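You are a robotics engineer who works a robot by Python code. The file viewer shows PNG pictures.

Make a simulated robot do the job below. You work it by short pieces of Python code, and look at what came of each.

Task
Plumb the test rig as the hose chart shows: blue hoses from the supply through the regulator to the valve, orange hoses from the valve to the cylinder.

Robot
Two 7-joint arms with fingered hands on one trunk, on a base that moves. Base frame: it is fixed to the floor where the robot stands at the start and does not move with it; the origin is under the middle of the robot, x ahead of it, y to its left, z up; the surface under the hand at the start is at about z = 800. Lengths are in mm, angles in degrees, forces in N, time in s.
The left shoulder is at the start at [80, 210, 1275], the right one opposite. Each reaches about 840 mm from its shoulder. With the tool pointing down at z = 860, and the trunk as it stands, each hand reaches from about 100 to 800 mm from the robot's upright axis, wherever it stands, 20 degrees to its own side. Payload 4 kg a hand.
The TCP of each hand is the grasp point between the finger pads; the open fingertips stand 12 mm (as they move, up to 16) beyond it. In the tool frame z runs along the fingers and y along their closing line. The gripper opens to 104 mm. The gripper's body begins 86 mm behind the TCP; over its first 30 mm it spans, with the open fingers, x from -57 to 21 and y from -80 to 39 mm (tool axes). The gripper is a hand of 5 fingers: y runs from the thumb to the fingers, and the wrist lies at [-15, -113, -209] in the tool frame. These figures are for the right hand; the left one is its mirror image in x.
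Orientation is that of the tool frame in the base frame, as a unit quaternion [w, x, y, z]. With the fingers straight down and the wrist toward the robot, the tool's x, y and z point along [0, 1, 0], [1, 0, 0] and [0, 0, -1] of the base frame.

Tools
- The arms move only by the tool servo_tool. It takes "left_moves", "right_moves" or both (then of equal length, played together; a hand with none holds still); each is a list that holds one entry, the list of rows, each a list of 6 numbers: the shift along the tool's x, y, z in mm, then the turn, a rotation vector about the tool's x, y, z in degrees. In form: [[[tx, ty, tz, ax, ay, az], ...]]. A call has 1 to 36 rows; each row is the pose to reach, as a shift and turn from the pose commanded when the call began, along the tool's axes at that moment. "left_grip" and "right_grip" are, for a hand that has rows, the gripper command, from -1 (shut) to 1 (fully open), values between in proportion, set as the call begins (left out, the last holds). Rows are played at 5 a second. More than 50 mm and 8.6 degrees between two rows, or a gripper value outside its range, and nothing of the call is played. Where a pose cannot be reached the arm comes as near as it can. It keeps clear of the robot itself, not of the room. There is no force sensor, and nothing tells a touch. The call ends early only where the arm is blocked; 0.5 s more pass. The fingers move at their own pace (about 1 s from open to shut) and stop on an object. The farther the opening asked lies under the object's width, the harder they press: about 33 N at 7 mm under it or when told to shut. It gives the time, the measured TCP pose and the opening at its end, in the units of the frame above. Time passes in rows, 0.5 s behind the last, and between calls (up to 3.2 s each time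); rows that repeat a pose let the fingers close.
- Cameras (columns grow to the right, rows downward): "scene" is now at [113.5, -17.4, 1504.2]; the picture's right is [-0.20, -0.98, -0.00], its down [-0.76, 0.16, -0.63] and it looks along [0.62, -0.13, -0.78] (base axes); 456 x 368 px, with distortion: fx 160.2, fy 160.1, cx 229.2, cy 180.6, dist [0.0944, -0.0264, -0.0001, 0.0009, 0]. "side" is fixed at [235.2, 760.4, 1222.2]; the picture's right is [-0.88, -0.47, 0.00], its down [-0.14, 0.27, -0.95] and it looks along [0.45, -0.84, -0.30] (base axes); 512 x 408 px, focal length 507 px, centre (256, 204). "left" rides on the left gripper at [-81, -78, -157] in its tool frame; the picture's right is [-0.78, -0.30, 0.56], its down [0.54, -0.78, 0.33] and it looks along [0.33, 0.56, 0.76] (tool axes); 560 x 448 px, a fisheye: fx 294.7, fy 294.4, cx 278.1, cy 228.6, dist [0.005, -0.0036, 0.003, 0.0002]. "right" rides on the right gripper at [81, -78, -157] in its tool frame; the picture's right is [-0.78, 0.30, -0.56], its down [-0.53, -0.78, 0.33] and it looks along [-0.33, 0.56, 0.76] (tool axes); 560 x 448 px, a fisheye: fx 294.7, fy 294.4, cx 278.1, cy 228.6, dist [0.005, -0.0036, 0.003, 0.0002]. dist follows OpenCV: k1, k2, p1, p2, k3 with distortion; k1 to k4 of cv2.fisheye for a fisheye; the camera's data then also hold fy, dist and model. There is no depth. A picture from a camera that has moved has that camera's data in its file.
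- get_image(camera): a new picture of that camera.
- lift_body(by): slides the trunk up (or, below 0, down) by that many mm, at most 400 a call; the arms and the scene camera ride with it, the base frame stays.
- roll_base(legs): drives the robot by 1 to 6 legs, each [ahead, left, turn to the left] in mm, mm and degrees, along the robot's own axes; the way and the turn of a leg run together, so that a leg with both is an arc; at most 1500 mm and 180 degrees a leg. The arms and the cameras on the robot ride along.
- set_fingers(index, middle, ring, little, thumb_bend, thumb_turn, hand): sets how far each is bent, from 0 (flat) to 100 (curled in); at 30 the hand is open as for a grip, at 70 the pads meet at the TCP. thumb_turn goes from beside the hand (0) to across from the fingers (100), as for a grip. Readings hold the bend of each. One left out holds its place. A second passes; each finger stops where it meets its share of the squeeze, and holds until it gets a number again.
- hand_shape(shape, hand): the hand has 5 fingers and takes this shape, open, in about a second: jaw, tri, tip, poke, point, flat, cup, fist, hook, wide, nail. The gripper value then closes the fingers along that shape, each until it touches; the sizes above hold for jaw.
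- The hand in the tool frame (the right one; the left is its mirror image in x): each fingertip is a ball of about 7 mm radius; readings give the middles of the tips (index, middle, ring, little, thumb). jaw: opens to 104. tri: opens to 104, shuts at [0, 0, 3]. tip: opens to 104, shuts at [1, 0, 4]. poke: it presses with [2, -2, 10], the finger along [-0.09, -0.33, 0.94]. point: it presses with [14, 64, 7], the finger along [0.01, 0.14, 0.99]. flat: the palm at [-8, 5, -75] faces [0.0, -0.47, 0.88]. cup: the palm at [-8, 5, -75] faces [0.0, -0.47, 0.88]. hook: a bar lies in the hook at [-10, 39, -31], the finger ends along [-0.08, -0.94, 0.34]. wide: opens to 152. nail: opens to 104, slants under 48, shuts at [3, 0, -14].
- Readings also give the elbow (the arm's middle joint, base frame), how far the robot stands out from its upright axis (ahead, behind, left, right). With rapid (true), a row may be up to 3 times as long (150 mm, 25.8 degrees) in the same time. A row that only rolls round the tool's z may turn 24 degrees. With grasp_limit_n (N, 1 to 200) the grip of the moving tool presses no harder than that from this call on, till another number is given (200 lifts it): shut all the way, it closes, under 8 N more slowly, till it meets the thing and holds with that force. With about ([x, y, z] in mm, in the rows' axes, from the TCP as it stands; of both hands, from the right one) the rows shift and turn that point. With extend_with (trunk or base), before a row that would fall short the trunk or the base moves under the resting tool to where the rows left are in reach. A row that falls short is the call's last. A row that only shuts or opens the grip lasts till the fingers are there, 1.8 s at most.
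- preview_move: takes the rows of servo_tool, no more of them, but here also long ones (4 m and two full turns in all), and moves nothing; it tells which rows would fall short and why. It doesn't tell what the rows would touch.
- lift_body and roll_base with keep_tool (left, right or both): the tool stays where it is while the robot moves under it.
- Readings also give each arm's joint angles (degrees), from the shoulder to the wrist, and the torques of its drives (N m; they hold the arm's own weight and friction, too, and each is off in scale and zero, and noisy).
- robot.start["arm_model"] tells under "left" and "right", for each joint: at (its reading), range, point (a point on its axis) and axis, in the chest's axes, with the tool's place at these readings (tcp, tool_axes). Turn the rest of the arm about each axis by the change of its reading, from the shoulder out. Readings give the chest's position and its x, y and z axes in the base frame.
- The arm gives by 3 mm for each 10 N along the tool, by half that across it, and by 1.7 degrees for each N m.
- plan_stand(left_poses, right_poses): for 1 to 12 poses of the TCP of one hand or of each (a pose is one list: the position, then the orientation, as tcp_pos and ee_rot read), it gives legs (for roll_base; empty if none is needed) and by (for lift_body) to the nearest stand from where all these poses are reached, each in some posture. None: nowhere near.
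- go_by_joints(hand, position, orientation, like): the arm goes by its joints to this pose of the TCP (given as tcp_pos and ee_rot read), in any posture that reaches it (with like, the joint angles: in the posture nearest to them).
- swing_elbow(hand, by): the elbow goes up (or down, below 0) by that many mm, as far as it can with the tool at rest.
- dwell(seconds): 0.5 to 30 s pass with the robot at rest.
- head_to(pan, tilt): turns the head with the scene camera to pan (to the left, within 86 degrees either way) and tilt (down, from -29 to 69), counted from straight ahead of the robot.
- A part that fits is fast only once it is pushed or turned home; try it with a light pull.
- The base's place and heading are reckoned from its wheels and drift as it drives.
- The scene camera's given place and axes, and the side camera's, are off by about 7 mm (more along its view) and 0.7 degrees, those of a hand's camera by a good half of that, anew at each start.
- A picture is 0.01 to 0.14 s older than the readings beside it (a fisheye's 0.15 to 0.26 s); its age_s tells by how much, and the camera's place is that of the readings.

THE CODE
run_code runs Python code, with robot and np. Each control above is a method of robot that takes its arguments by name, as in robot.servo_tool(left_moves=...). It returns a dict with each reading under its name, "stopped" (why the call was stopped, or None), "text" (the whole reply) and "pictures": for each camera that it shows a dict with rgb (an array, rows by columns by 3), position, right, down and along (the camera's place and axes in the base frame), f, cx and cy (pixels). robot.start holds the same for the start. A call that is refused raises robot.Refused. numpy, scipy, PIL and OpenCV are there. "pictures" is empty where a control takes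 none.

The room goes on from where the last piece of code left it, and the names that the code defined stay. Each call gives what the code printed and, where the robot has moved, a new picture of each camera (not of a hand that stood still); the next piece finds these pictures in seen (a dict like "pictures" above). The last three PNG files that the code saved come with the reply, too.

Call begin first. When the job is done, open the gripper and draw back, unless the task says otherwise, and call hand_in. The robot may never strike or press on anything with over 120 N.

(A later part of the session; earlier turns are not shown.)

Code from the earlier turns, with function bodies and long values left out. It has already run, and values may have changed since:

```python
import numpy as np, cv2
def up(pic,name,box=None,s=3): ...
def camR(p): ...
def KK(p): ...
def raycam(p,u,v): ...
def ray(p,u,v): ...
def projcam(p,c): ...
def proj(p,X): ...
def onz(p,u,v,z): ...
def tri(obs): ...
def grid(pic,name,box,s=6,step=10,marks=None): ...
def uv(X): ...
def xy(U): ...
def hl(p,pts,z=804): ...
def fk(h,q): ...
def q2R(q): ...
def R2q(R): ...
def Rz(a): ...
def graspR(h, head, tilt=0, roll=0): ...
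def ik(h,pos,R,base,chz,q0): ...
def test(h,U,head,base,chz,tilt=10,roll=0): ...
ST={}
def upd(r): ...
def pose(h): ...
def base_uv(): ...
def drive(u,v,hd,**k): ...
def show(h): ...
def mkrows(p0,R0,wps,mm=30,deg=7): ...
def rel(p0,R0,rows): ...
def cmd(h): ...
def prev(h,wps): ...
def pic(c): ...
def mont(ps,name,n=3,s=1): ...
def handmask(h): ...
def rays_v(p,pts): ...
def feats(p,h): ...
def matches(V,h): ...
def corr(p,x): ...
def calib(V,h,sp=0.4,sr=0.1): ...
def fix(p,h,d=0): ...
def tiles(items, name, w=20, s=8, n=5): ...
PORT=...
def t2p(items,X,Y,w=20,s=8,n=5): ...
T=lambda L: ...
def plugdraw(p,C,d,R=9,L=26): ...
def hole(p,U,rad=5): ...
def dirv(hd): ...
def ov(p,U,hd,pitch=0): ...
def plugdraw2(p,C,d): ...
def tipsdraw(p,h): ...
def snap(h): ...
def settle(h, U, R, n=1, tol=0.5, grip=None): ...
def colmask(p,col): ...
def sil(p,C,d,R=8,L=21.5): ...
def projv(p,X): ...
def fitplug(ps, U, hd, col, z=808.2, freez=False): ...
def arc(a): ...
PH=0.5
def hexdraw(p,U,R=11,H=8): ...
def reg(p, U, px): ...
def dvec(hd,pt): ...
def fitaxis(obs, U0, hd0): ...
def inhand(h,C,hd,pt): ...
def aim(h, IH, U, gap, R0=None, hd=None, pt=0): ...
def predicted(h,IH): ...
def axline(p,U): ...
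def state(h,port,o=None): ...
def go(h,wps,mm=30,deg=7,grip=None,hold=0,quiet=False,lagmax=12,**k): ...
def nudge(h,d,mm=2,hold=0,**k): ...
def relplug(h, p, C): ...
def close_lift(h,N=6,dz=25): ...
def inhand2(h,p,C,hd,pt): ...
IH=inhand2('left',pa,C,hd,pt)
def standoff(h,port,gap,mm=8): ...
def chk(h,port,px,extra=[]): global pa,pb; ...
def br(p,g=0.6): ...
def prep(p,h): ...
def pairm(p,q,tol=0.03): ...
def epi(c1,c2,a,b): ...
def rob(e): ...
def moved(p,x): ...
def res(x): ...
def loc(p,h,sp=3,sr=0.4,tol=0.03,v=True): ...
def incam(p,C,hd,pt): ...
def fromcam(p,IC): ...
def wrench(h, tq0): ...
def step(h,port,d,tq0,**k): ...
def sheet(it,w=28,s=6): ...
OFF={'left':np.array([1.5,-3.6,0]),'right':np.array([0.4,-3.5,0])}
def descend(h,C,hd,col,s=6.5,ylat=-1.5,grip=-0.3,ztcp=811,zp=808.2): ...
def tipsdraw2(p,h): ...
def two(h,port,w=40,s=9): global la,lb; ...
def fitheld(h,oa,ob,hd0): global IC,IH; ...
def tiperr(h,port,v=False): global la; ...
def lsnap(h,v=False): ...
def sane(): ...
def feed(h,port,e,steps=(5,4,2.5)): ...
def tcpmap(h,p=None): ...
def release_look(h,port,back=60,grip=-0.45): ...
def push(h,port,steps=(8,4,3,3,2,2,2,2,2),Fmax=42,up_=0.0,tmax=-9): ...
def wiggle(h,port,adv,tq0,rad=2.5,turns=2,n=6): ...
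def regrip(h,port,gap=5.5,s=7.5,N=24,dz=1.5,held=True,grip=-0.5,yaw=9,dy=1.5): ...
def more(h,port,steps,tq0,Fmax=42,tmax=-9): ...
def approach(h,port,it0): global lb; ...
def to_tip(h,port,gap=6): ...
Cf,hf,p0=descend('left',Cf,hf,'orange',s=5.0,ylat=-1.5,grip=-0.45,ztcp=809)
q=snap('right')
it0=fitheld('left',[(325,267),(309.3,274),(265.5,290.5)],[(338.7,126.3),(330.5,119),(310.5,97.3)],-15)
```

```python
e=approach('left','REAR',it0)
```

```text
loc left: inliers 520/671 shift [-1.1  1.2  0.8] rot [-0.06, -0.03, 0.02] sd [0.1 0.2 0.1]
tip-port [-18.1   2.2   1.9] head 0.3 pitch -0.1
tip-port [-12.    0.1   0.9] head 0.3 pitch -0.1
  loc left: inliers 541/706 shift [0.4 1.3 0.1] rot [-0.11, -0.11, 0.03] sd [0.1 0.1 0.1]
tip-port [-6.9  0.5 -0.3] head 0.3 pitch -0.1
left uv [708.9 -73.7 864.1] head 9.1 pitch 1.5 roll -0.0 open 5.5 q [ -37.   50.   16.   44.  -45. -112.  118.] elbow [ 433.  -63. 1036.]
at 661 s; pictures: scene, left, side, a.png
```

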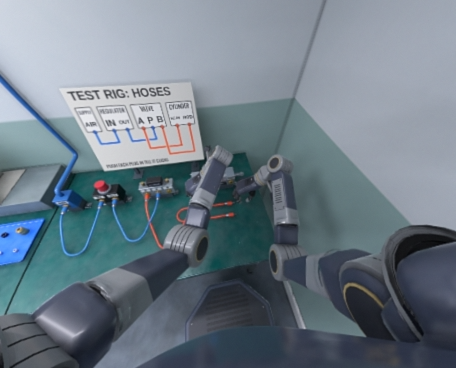

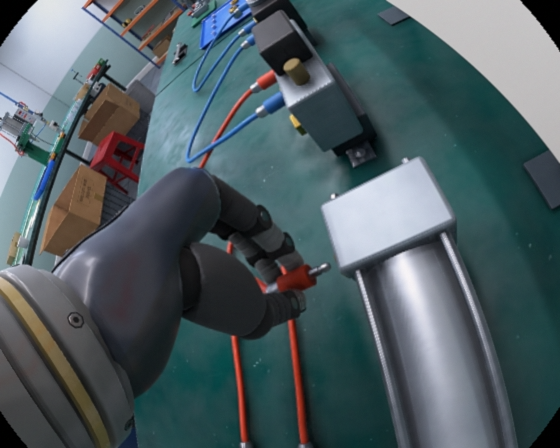

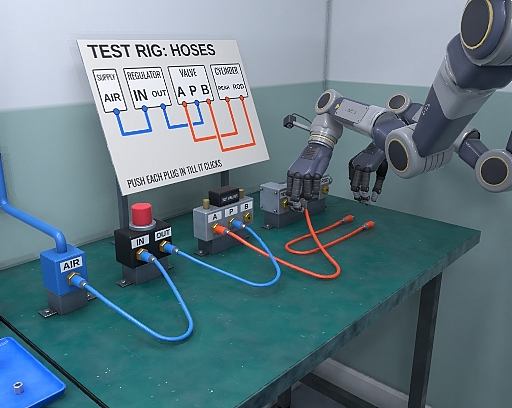

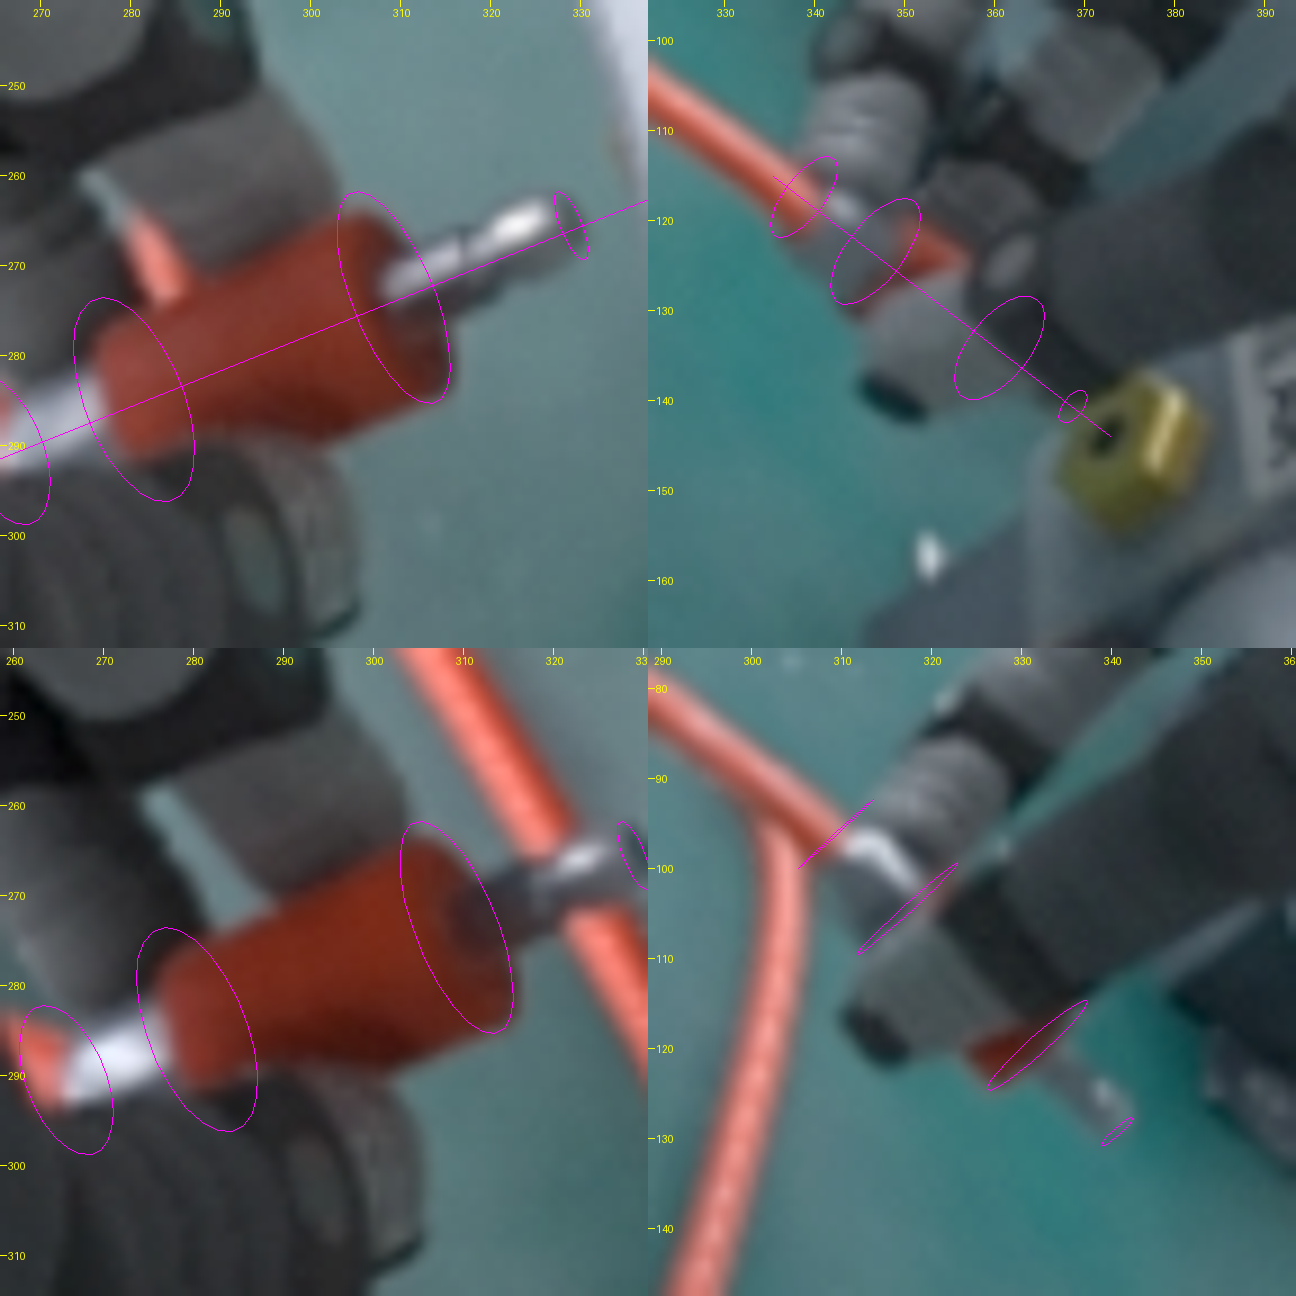

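```python
e2=e.copy(); e2[1:]*=0.6; feed('left','REAR',e2)
```

```text
tip-port [-1.9 -0.5 -0.6] head 0.3 pitch -0.0
     F [0.1 0.1 0.6] lag [-0.7  0.3 -0.3] open 5.5
tip-port [ 3.4  0.7 -0. ] head 0.3 pitch -0.1
     F [ 1.7 -0.5  0.3] lag [-0.6  0.9  0.4] open 5.5
tip-port [ 5.8  0.9 -1.4] head 0.4 pitch -0.2
     F [ 4.4 -0.7  1. ] lag [-1.  -0.5 -0.4] open 5.6
tip-port [ 8.   0.2 -0.6] head 0.3 pitch -0.2
     F [ 5.  -0.7  0.6] lag [-0.8  1.4 -0.8] open 5.7
at 667 s; pictures: scene, left, side, a.png
```

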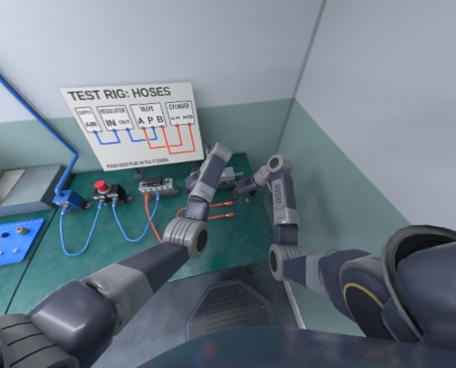

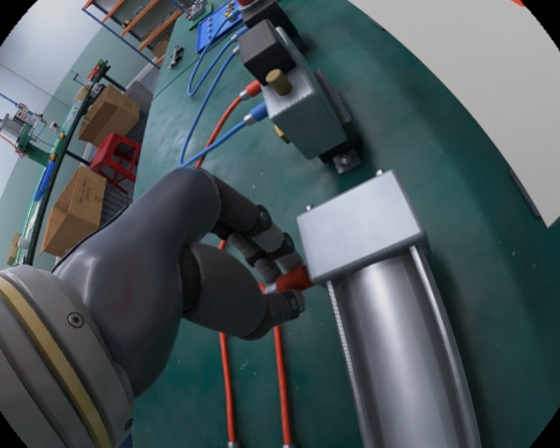

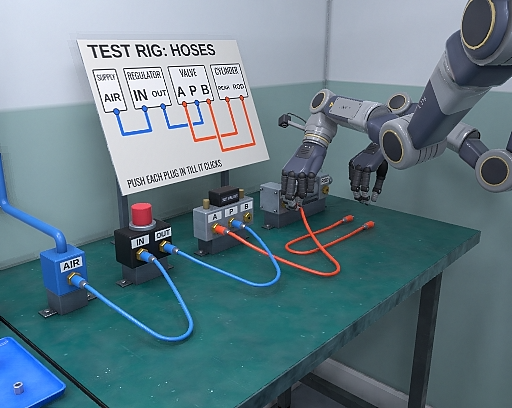

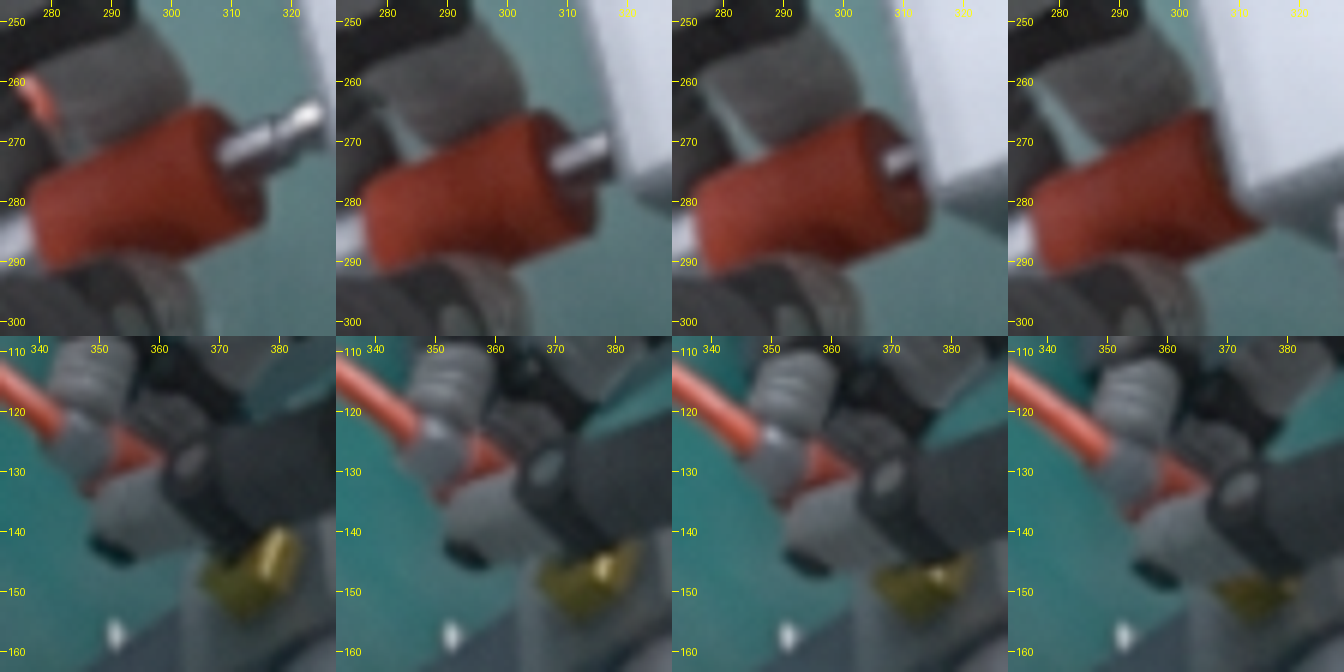

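```python
import inspect
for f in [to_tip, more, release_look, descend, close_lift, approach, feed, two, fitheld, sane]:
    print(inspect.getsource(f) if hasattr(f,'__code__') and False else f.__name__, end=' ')
show('left'); show('right')
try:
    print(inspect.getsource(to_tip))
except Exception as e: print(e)
pic('scene'); pic('side')
```

```text
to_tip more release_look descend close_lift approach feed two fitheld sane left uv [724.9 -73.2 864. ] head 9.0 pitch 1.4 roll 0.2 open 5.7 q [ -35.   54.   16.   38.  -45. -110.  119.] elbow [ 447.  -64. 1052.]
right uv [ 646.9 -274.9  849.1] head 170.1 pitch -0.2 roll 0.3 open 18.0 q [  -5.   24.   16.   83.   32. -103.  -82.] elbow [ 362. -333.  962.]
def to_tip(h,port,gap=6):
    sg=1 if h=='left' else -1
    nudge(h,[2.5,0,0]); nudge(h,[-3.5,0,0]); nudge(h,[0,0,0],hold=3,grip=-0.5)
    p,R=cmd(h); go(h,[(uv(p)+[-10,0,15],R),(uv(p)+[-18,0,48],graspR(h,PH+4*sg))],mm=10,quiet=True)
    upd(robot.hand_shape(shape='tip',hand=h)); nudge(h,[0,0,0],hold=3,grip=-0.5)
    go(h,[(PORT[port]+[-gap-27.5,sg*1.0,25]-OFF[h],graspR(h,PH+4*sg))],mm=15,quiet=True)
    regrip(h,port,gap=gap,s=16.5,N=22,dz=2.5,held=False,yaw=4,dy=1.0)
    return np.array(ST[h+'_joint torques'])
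at 667 s; pictures: none, as the robot has not moved
```

```python
tq0=to_tip('left','REAR'); show('left')
p=lsnap('left',True); q=lsnap('right',True)
tiles([(br(p,.8),proj(p,xy(PORT['REAR']-[26,0,0])),[axline(p,PORT['REAR'])]),(br(q,.75),proj(q,xy(PORT['REAR']-[26,0,0])),[axline(q,PORT['REAR'])])],'a.png',w=44,s=8,n=2)
```

```text
regrip err [-0.4  0.3  0.4]
[[-0.7, 8.9, 3.1], [9.0, -1.9, -58.8], [0.4, -11.6, 3.2]] 6.7
left uv [713.2 -75.  862. ] head 4.6 pitch -0.0 roll 0.0 open 6.7 q [ -40.   51.   23.   44.  -52. -108.  112.] elbow [ 427.  -71. 1041.]
  loc left: inliers 541/727 shift [ 0.2  3.  -0.5] rot [-0.06, -0.04, 0.01] sd [0.1 0.1 0.1]
  loc right: inliers 49/151 shift [ 0.9 -0.1  1.6] rot [0.08, -0.24, 0.19] sd [0.2 0.5 0.2]
at 682 s; pictures: scene, left, side, a.png
```

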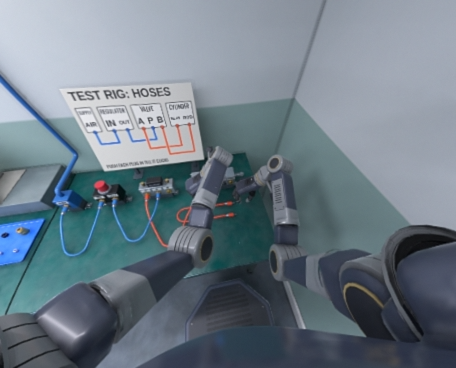

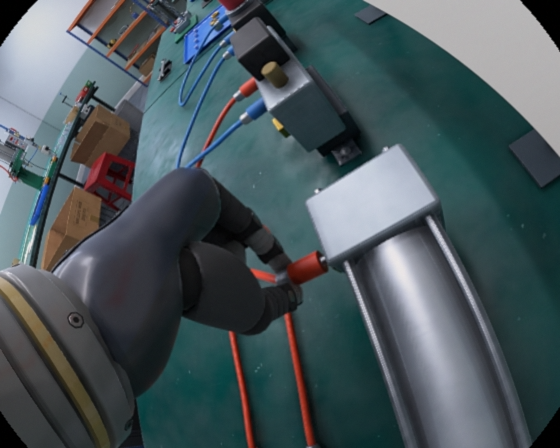

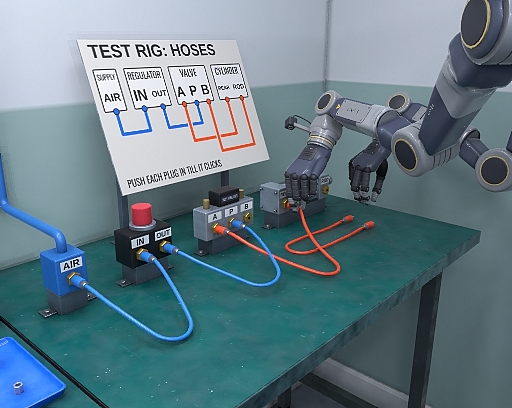

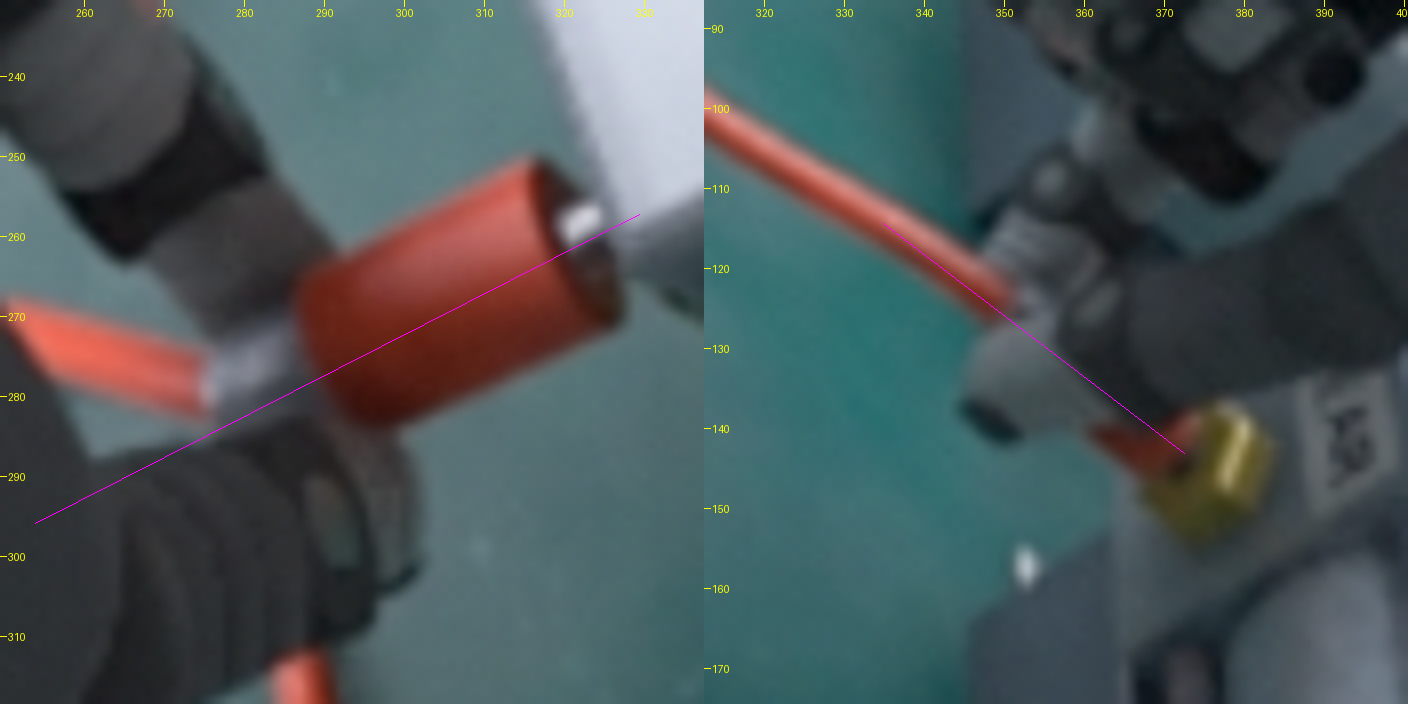

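```python
more('left','REAR',[[7,0,0.3],[4,0,0.2],[4,0,0.2],[3,0,0.2],[3,0,0]],tq0,Fmax=24,tmax=-17)
```

```text
d [7, 0, 0.3] tcp-port [-30.9   1.6   2.5] F [ 9.9 -0.7  1.2] lag [-4.6  0.5 -1. ] [[-1.8, 10.6, 3.5], [9.0, -1.9, -58.8], [3.1, -10.1, 2.3]]
d [4, 0, 0.2] tcp-port [-28.8   1.3   1.9] F [15.3 -1.8  0.7] lag [-7.   0.4 -1.2] [[-1.1, 10.8, 4.0], [9.0, -1.9, -58.8], [4.6, -9.3, 2.6]]
d [4, 0, 0.2] tcp-port [-27.3   1.    1.2] F [22.4 -1.   0.9] lag [-9.3  0.1 -1.9] [[-1.1, 10.8, 4.0], [9.0, -1.9, -58.8], [5.2, -8.1, 1.1]]
d [3, 0, 0.2] tcp-port [-27.    1.2   1.3] F [26.  -0.7  0.3] lag [-10.7  -0.6  -2.6] [[-0.9, 11.1, 4.3], [9.0, -1.9, -58.8], [6.4, -7.3, 2.0]]
limit
at 687 s; pictures: scene, left, side, a.png
```

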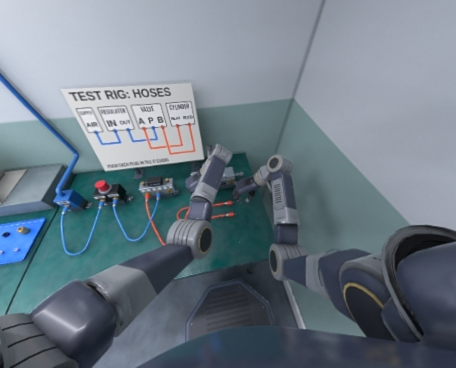

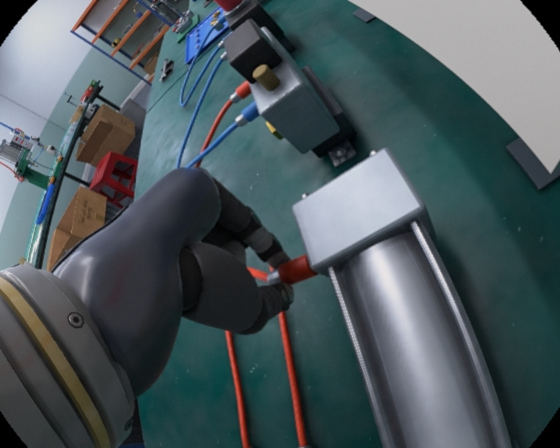

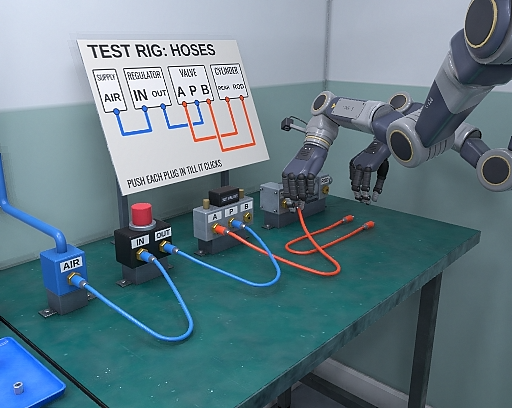

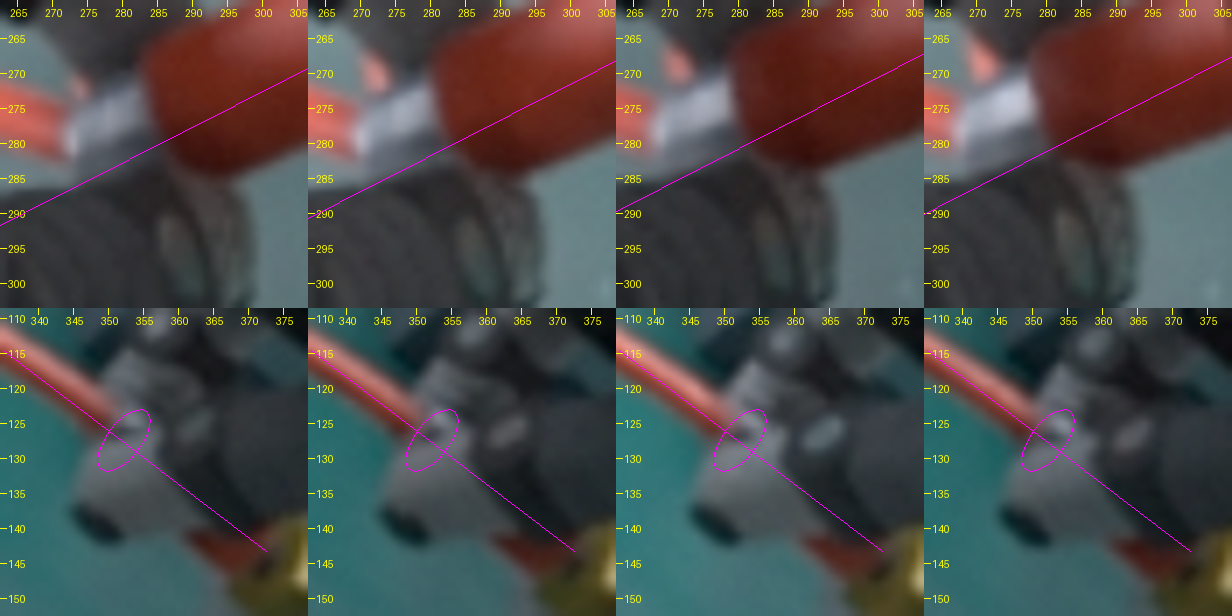

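```python
p=lsnap('left',True); q=lsnap('right',True); Cin=PORT['REAR']-11*dirv(PH)
tiles([(br(p,.8),proj(p,xy(Cin)),ov(p,Cin,PH)+hexdraw(p,PORT['REAR'])),(br(q,.7),proj(q,xy(Cin)),ov(q,Cin,PH)+hexdraw(q,PORT['REAR'])),(br(p,.8),proj(p,xy(Cin)),[]),(br(q,.7),proj(q,xy(Cin)),[])],'a.png',w=32,s=10,n=2)
print(wrench('left',tq0))
```

```text
loc left: inliers 463/643 shift [0.4 0.8 1. ] rot [-0.03, -0.04, -0.0] sd [0.1 0.1 0.1]
  loc right: inliers 52/168 shift [0.3 1.3 1. ] rot [0.1, -0.03, -0.09] sd [0.2 0.3 0.2]
[25.8 -0.7  0.8]
at 688 s; pictures: scene, side, a.png
```

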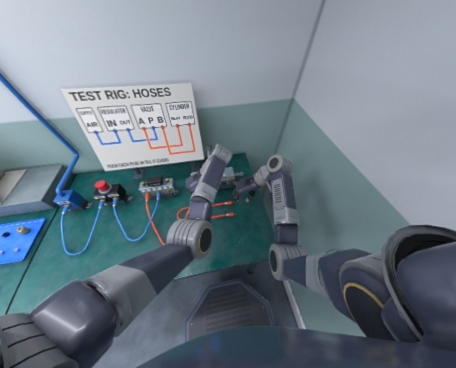

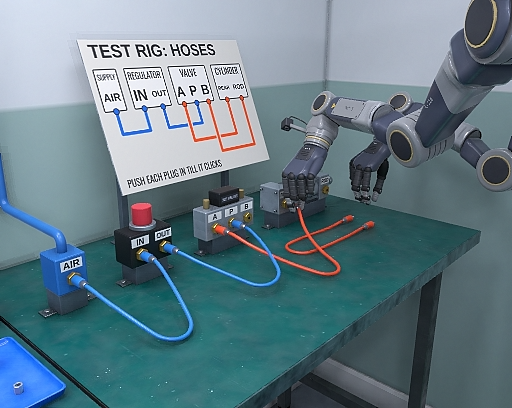

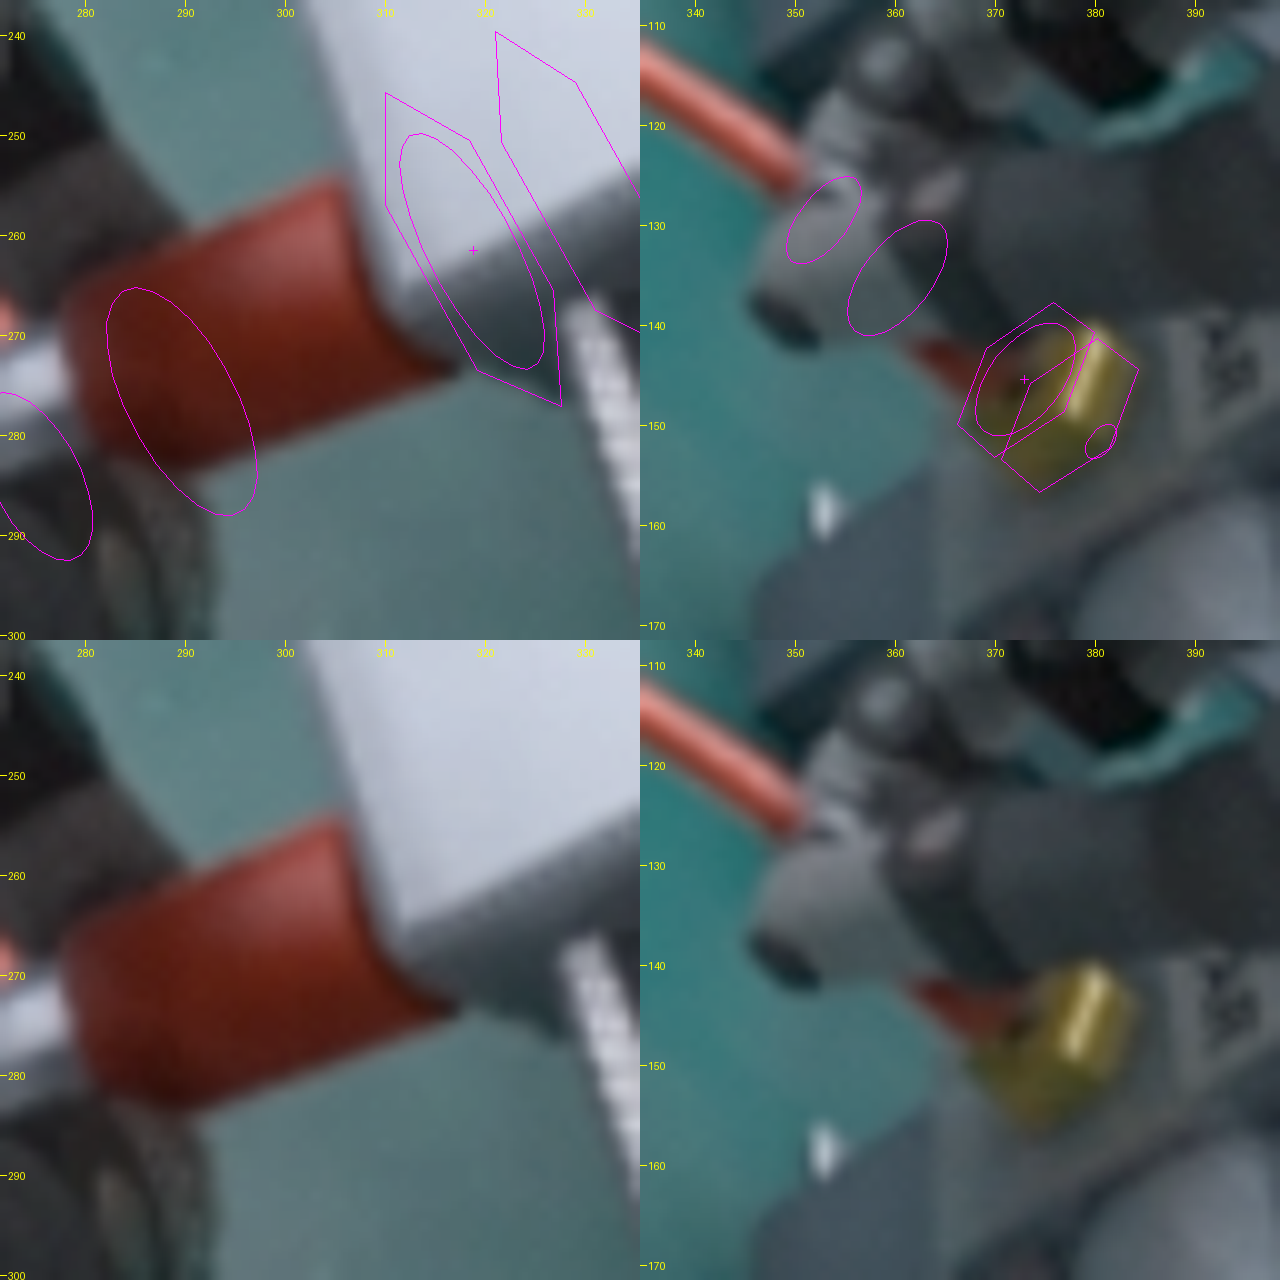

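```python
more('left','REAR',[[-5,-1.2,-0.8],[0,-1.5,-1.0],[4,0,0],[3,0,0]],tq0,Fmax=27,tmax=-19)
```

```text
d [-5, -1.2, -0.8] tcp-port [-27.3   0.7   0.6] F [18.1 -2.   0. ] lag [-7.   1.4 -1.4] [[-0.9, 11.1, 4.3], [9.0, -1.9, -58.8], [5.0, -6.7, 1.0]]
d [0, -1.5, -1.0] tcp-port [-27.2   0.1   0.4] F [17.4 -2.8 -0.4] lag [-7.5  1.9 -1.8] [[-0.9, 11.1, 4.3], [9.0, -1.9, -58.8], [5.0, -6.7, 1.0]]
d [4, 0, 0] tcp-port [-26.6  -0.4  -0.1] F [23.4 -3.3  0.5] lag [-10.4   1.8  -2.7] [[-0.9, 11.1, 4.3], [9.0, -1.9, -58.8], [5.8, -6.4, 1.0]]
d [3, 0, 0] tcp-port [-25.9  -0.2  -0.9] F [26.6 -2.2 -0.2] lag [-12.9   1.6  -2. ] [[0.2, 11.9, 3.6], [9.0, -1.9, -58.8], [5.8, -6.4, 1.0]]
at 693 s; pictures: scene, side, a.png
```

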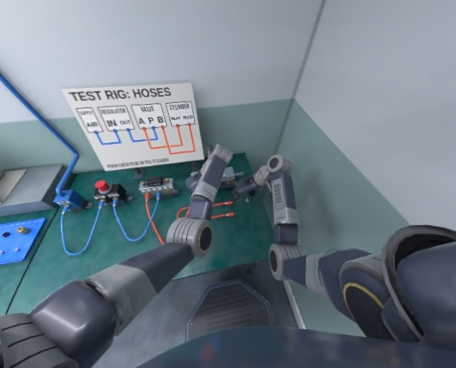

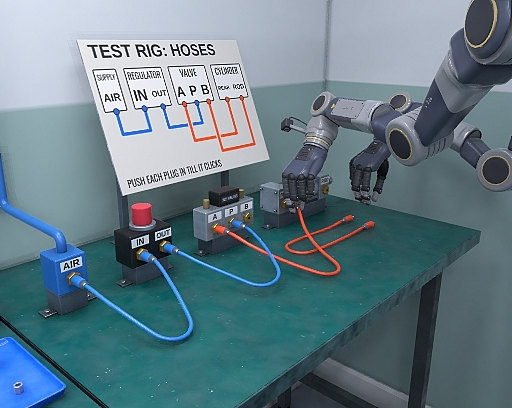

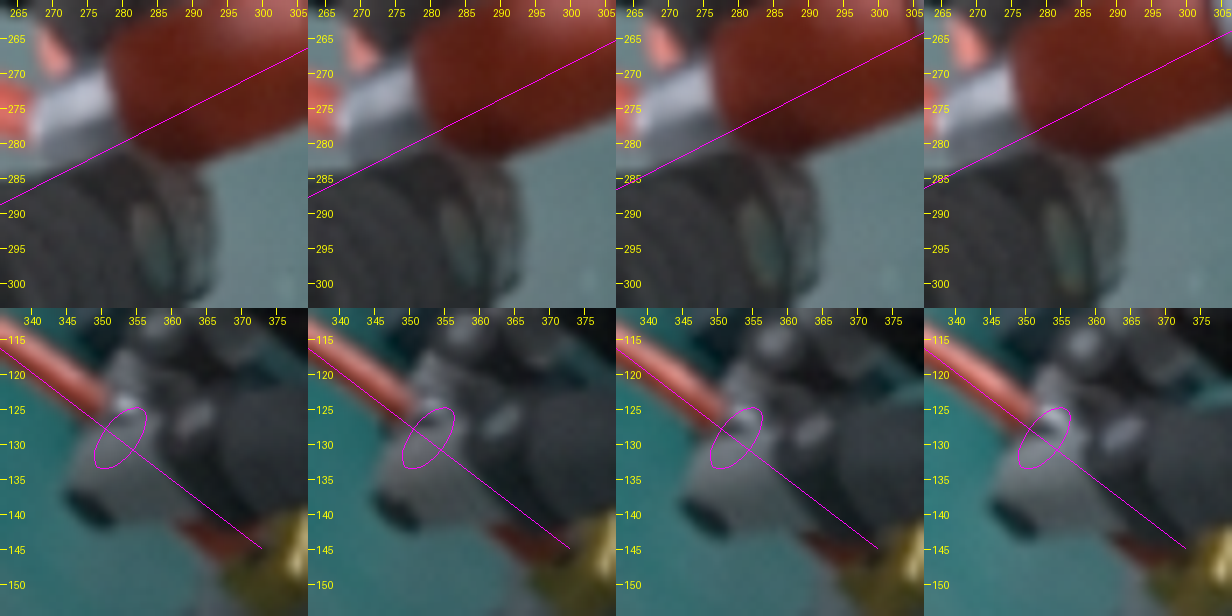

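```python
p=release_look('left','REAR',66,grip=-0.5)
q=lsnap('right',True); Cin=PORT['REAR']-11*dirv(PH)
tiles([(br(p,.8),proj(p,xy(Cin)),ov(p,Cin,PH)+hexdraw(p,PORT['REAR'])),(br(q,.7),proj(q,xy(Cin)),ov(q,Cin,PH)+hexdraw(q,PORT['REAR'])),(br(p,.8),proj(p,xy(Cin)),[]),(br(q,.7),proj(q,xy(Cin)),[])],'a.png',w=32,s=10,n=2)
```

```text
loc left: inliers 670/869 shift [-0.5  1.9  1.2] rot [-0.23, -0.03, 0.05] sd [0.1 0.1 0.1]
  loc right: inliers 78/199 shift [-0.6  0.2  2.3] rot [0.01, -0.17, 0.18] sd [0.2 0.5 0.2]
at 699 s; pictures: scene, left, side, a.png
```

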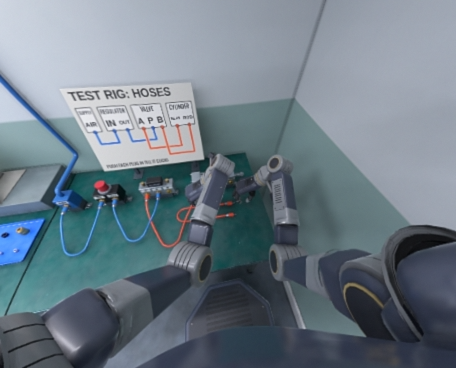

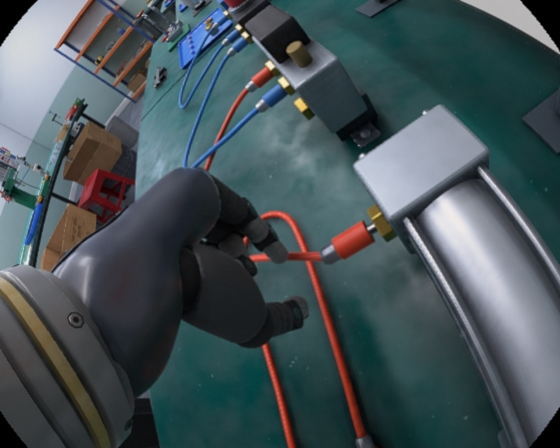

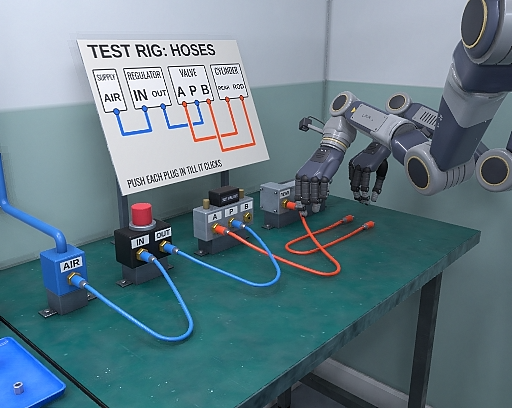

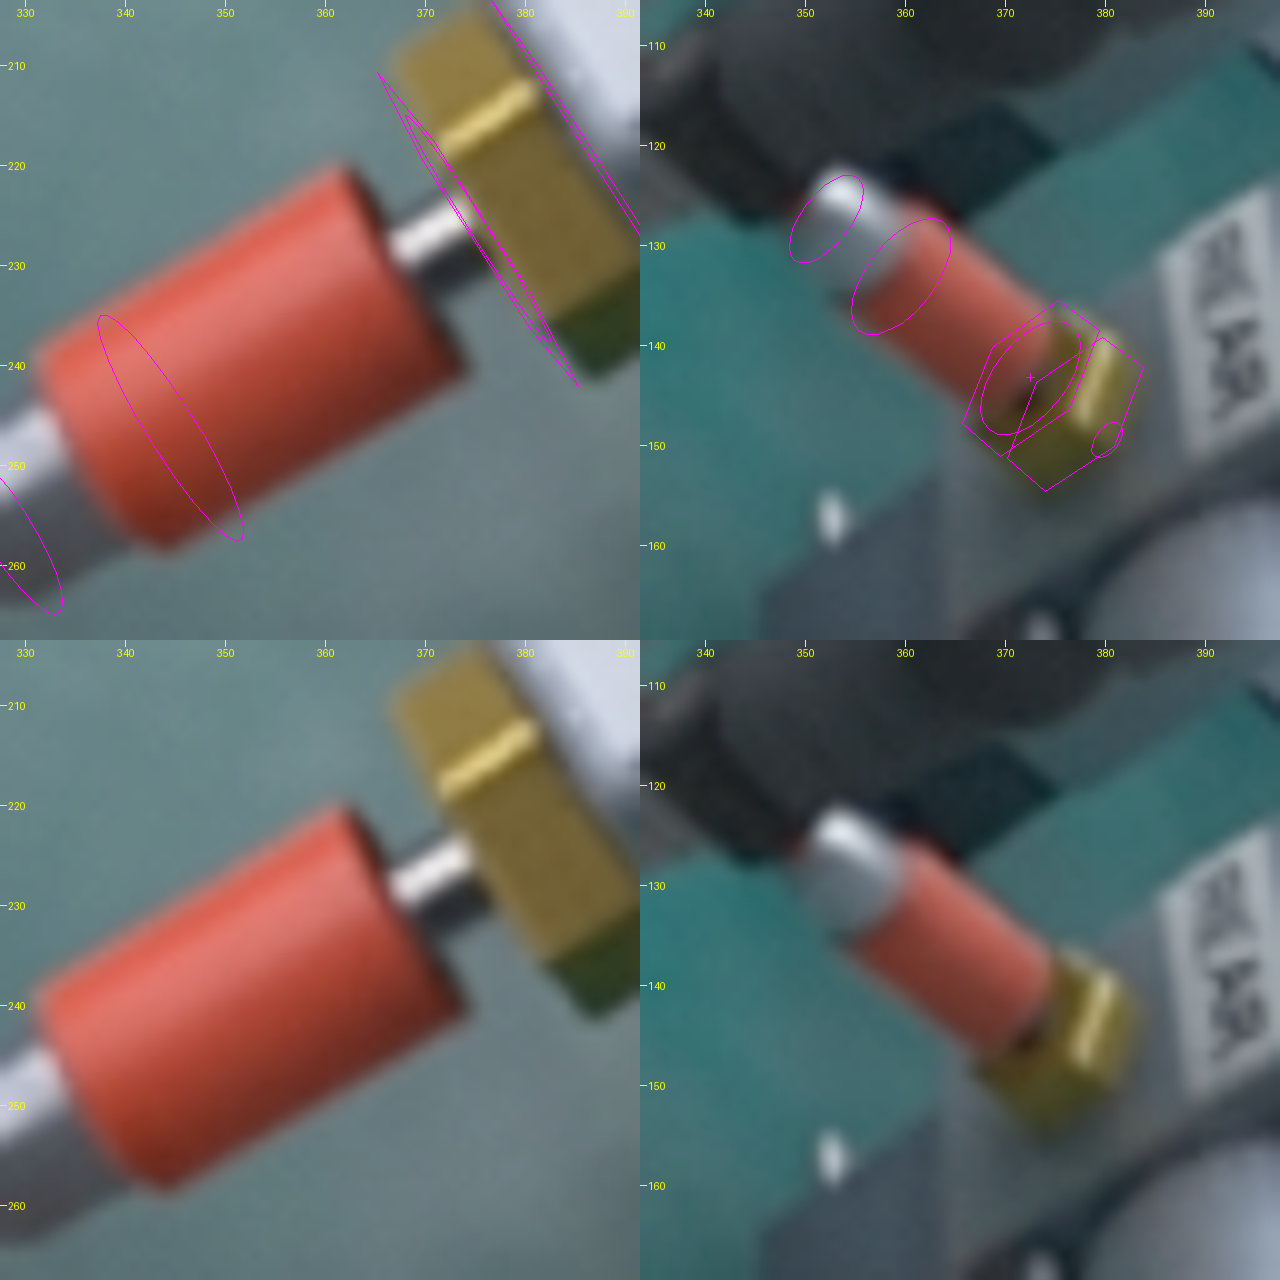

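```python
h='left'; port='REAR'
p,R=cmd(h); go(h,[(uv(p)+[0,0,22],R),(PORT[port]+[-6-27.5,0,25]-OFF[h],graspR(h,PH+11))],mm=10,quiet=True)
regrip(h,port,gap=5.5,s=16.5,N=24,dz=2.2,held=False,yaw=11,dy=0.3); show(h)
tq0=np.array(ST[h+'_joint torques'])
more(h,port,[[6,-0.3,0.2],[4,-0.3,0.1],[4,-0.3,0.1]],tq0,Fmax=24,tmax=-19)
```

```text
regrip err [ 0.4 -1.  -0.2]
[[-1.4, 9.0, 2.4], [7.4, -2.5, -57.9], [1.4, -9.4, 1.8]] 7.6
left uv [713.9 -76.9 860.9] head 11.3 pitch 0.1 roll 0.1 open 7.6 q [ -38.   54.   24.   37.  -51. -110.  120.] elbow [ 440.  -78. 1059.]
d [6, -0.3, 0.2] tcp-port [-29.5  -1.    0.4] F [5.  0.6 1.5] lag [-3.7  1.2 -2.6] [[-1.3, 8.0, 3.2], [7.4, -2.5, -57.9], [2.9, -8.2, 1.3]]
d [4, -0.3, 0.1] tcp-port [-28.5  -1.2  -0. ] F [11.2 -0.1  2.6] lag [-5.8  1.  -4.1] [[-1.3, 9.1, 2.5], [7.4, -2.5, -57.9], [4.2, -6.0, 1.4]]
d [4, -0.3, 0.1] tcp-port [-27.2  -2.   -1. ] F [18.  -1.1  2.6] lag [-9.3 -0.3 -4.1] [[-0.9, 8.3, 4.1], [7.4, -2.5, -57.9], [4.6, -4.3, 1.1]]
at 710 s; pictures: scene, left, side, a.png
```

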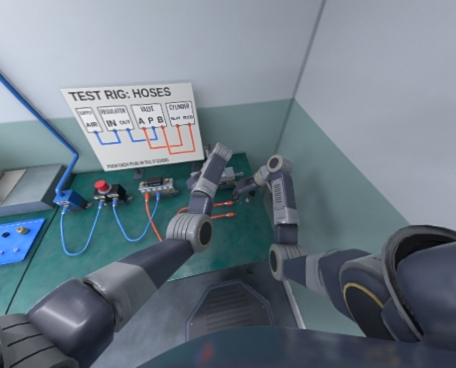

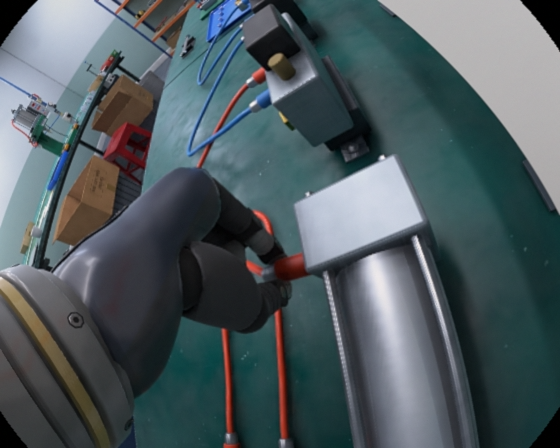

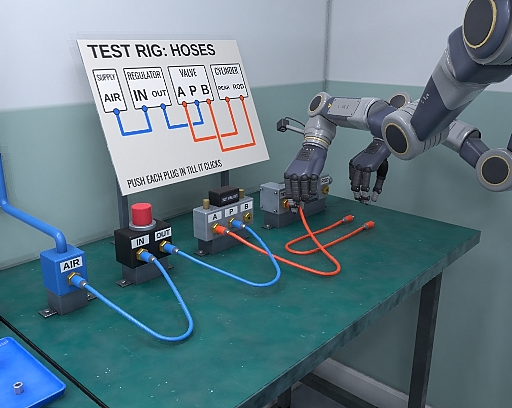

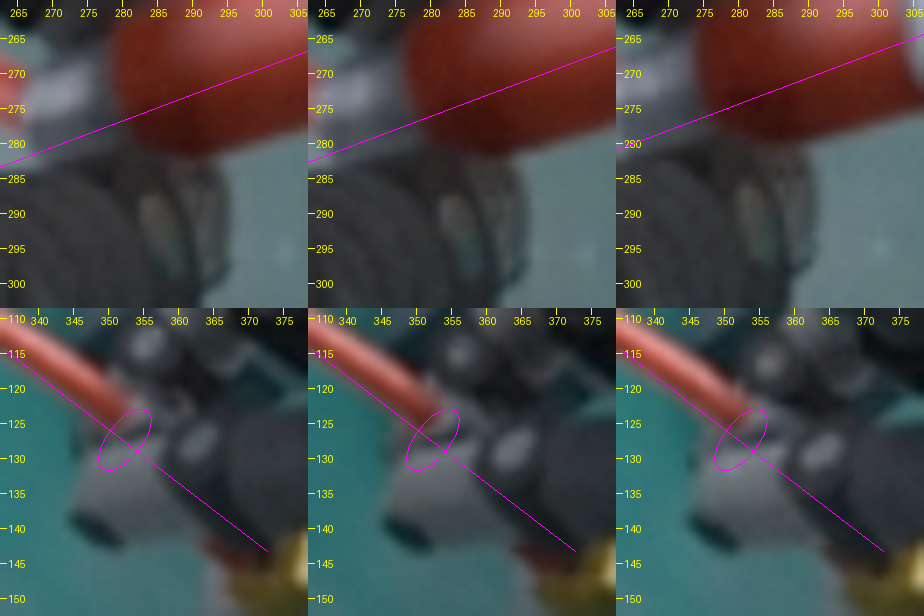

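```python
p=lsnap('left',True); q=lsnap('right',True); Cin=PORT['REAR']-16.5*dirv(PH)
tiles([(br(p,.7),proj(p,xy(Cin)),ov(p,Cin,PH)+hexdraw(p,PORT['REAR'])),(br(q,.6),proj(q,xy(Cin)),ov(q,Cin,PH)+hexdraw(q,PORT['REAR'])),(br(p,.7),proj(p,xy(Cin)),[]),(br(q,.6),proj(q,xy(Cin)),[])],'a.png',w=32,s=10,n=2)
for c in (p,q):
    b=proj(c,xy(Cin-11*dirv(PH))); print(uv(c['position']),b,[np.round(proj(c,xy(Cin-11*dirv(PH)+np.array(d)))-b,2) for d in ([1,0,0],[0,1,0],[0,0,1])])
print(wrench('left',tq0)); show('left')
```

```text
loc left: inliers 409/529 shift [-2.1  0.1  0. ] rot [-0.15, 0.03, -0.07] sd [0.2 0.1 0.2]
  loc right: inliers 44/152 shift [-1.   0.1  0.6] rot [0.04, 0.0, -0.04] sd [0.3 0.6 0.5]
[ 811.6 -140.7 1011.3] [281.2 274.2] [array([ 1.3, -0.5]), array([-0.2, -1.4]), array([-0.9, -0.3])]
[ 556.8 -338.1 1010.9] [356.6 131.6] [array([0.6, 0.5]), array([-0. , -0.6]), array([ 0.6, -0.5])]
[17.6 -0.8  2.4]
left uv [718.1 -78.4 857. ] head 11.9 pitch -0.7 roll 0.6 open 4.9 q [ -36.   58.   24.   31.  -51. -108.  122.] elbow [ 450.  -77. 1070.]
at 711 s; pictures: scene, side, a.png
```

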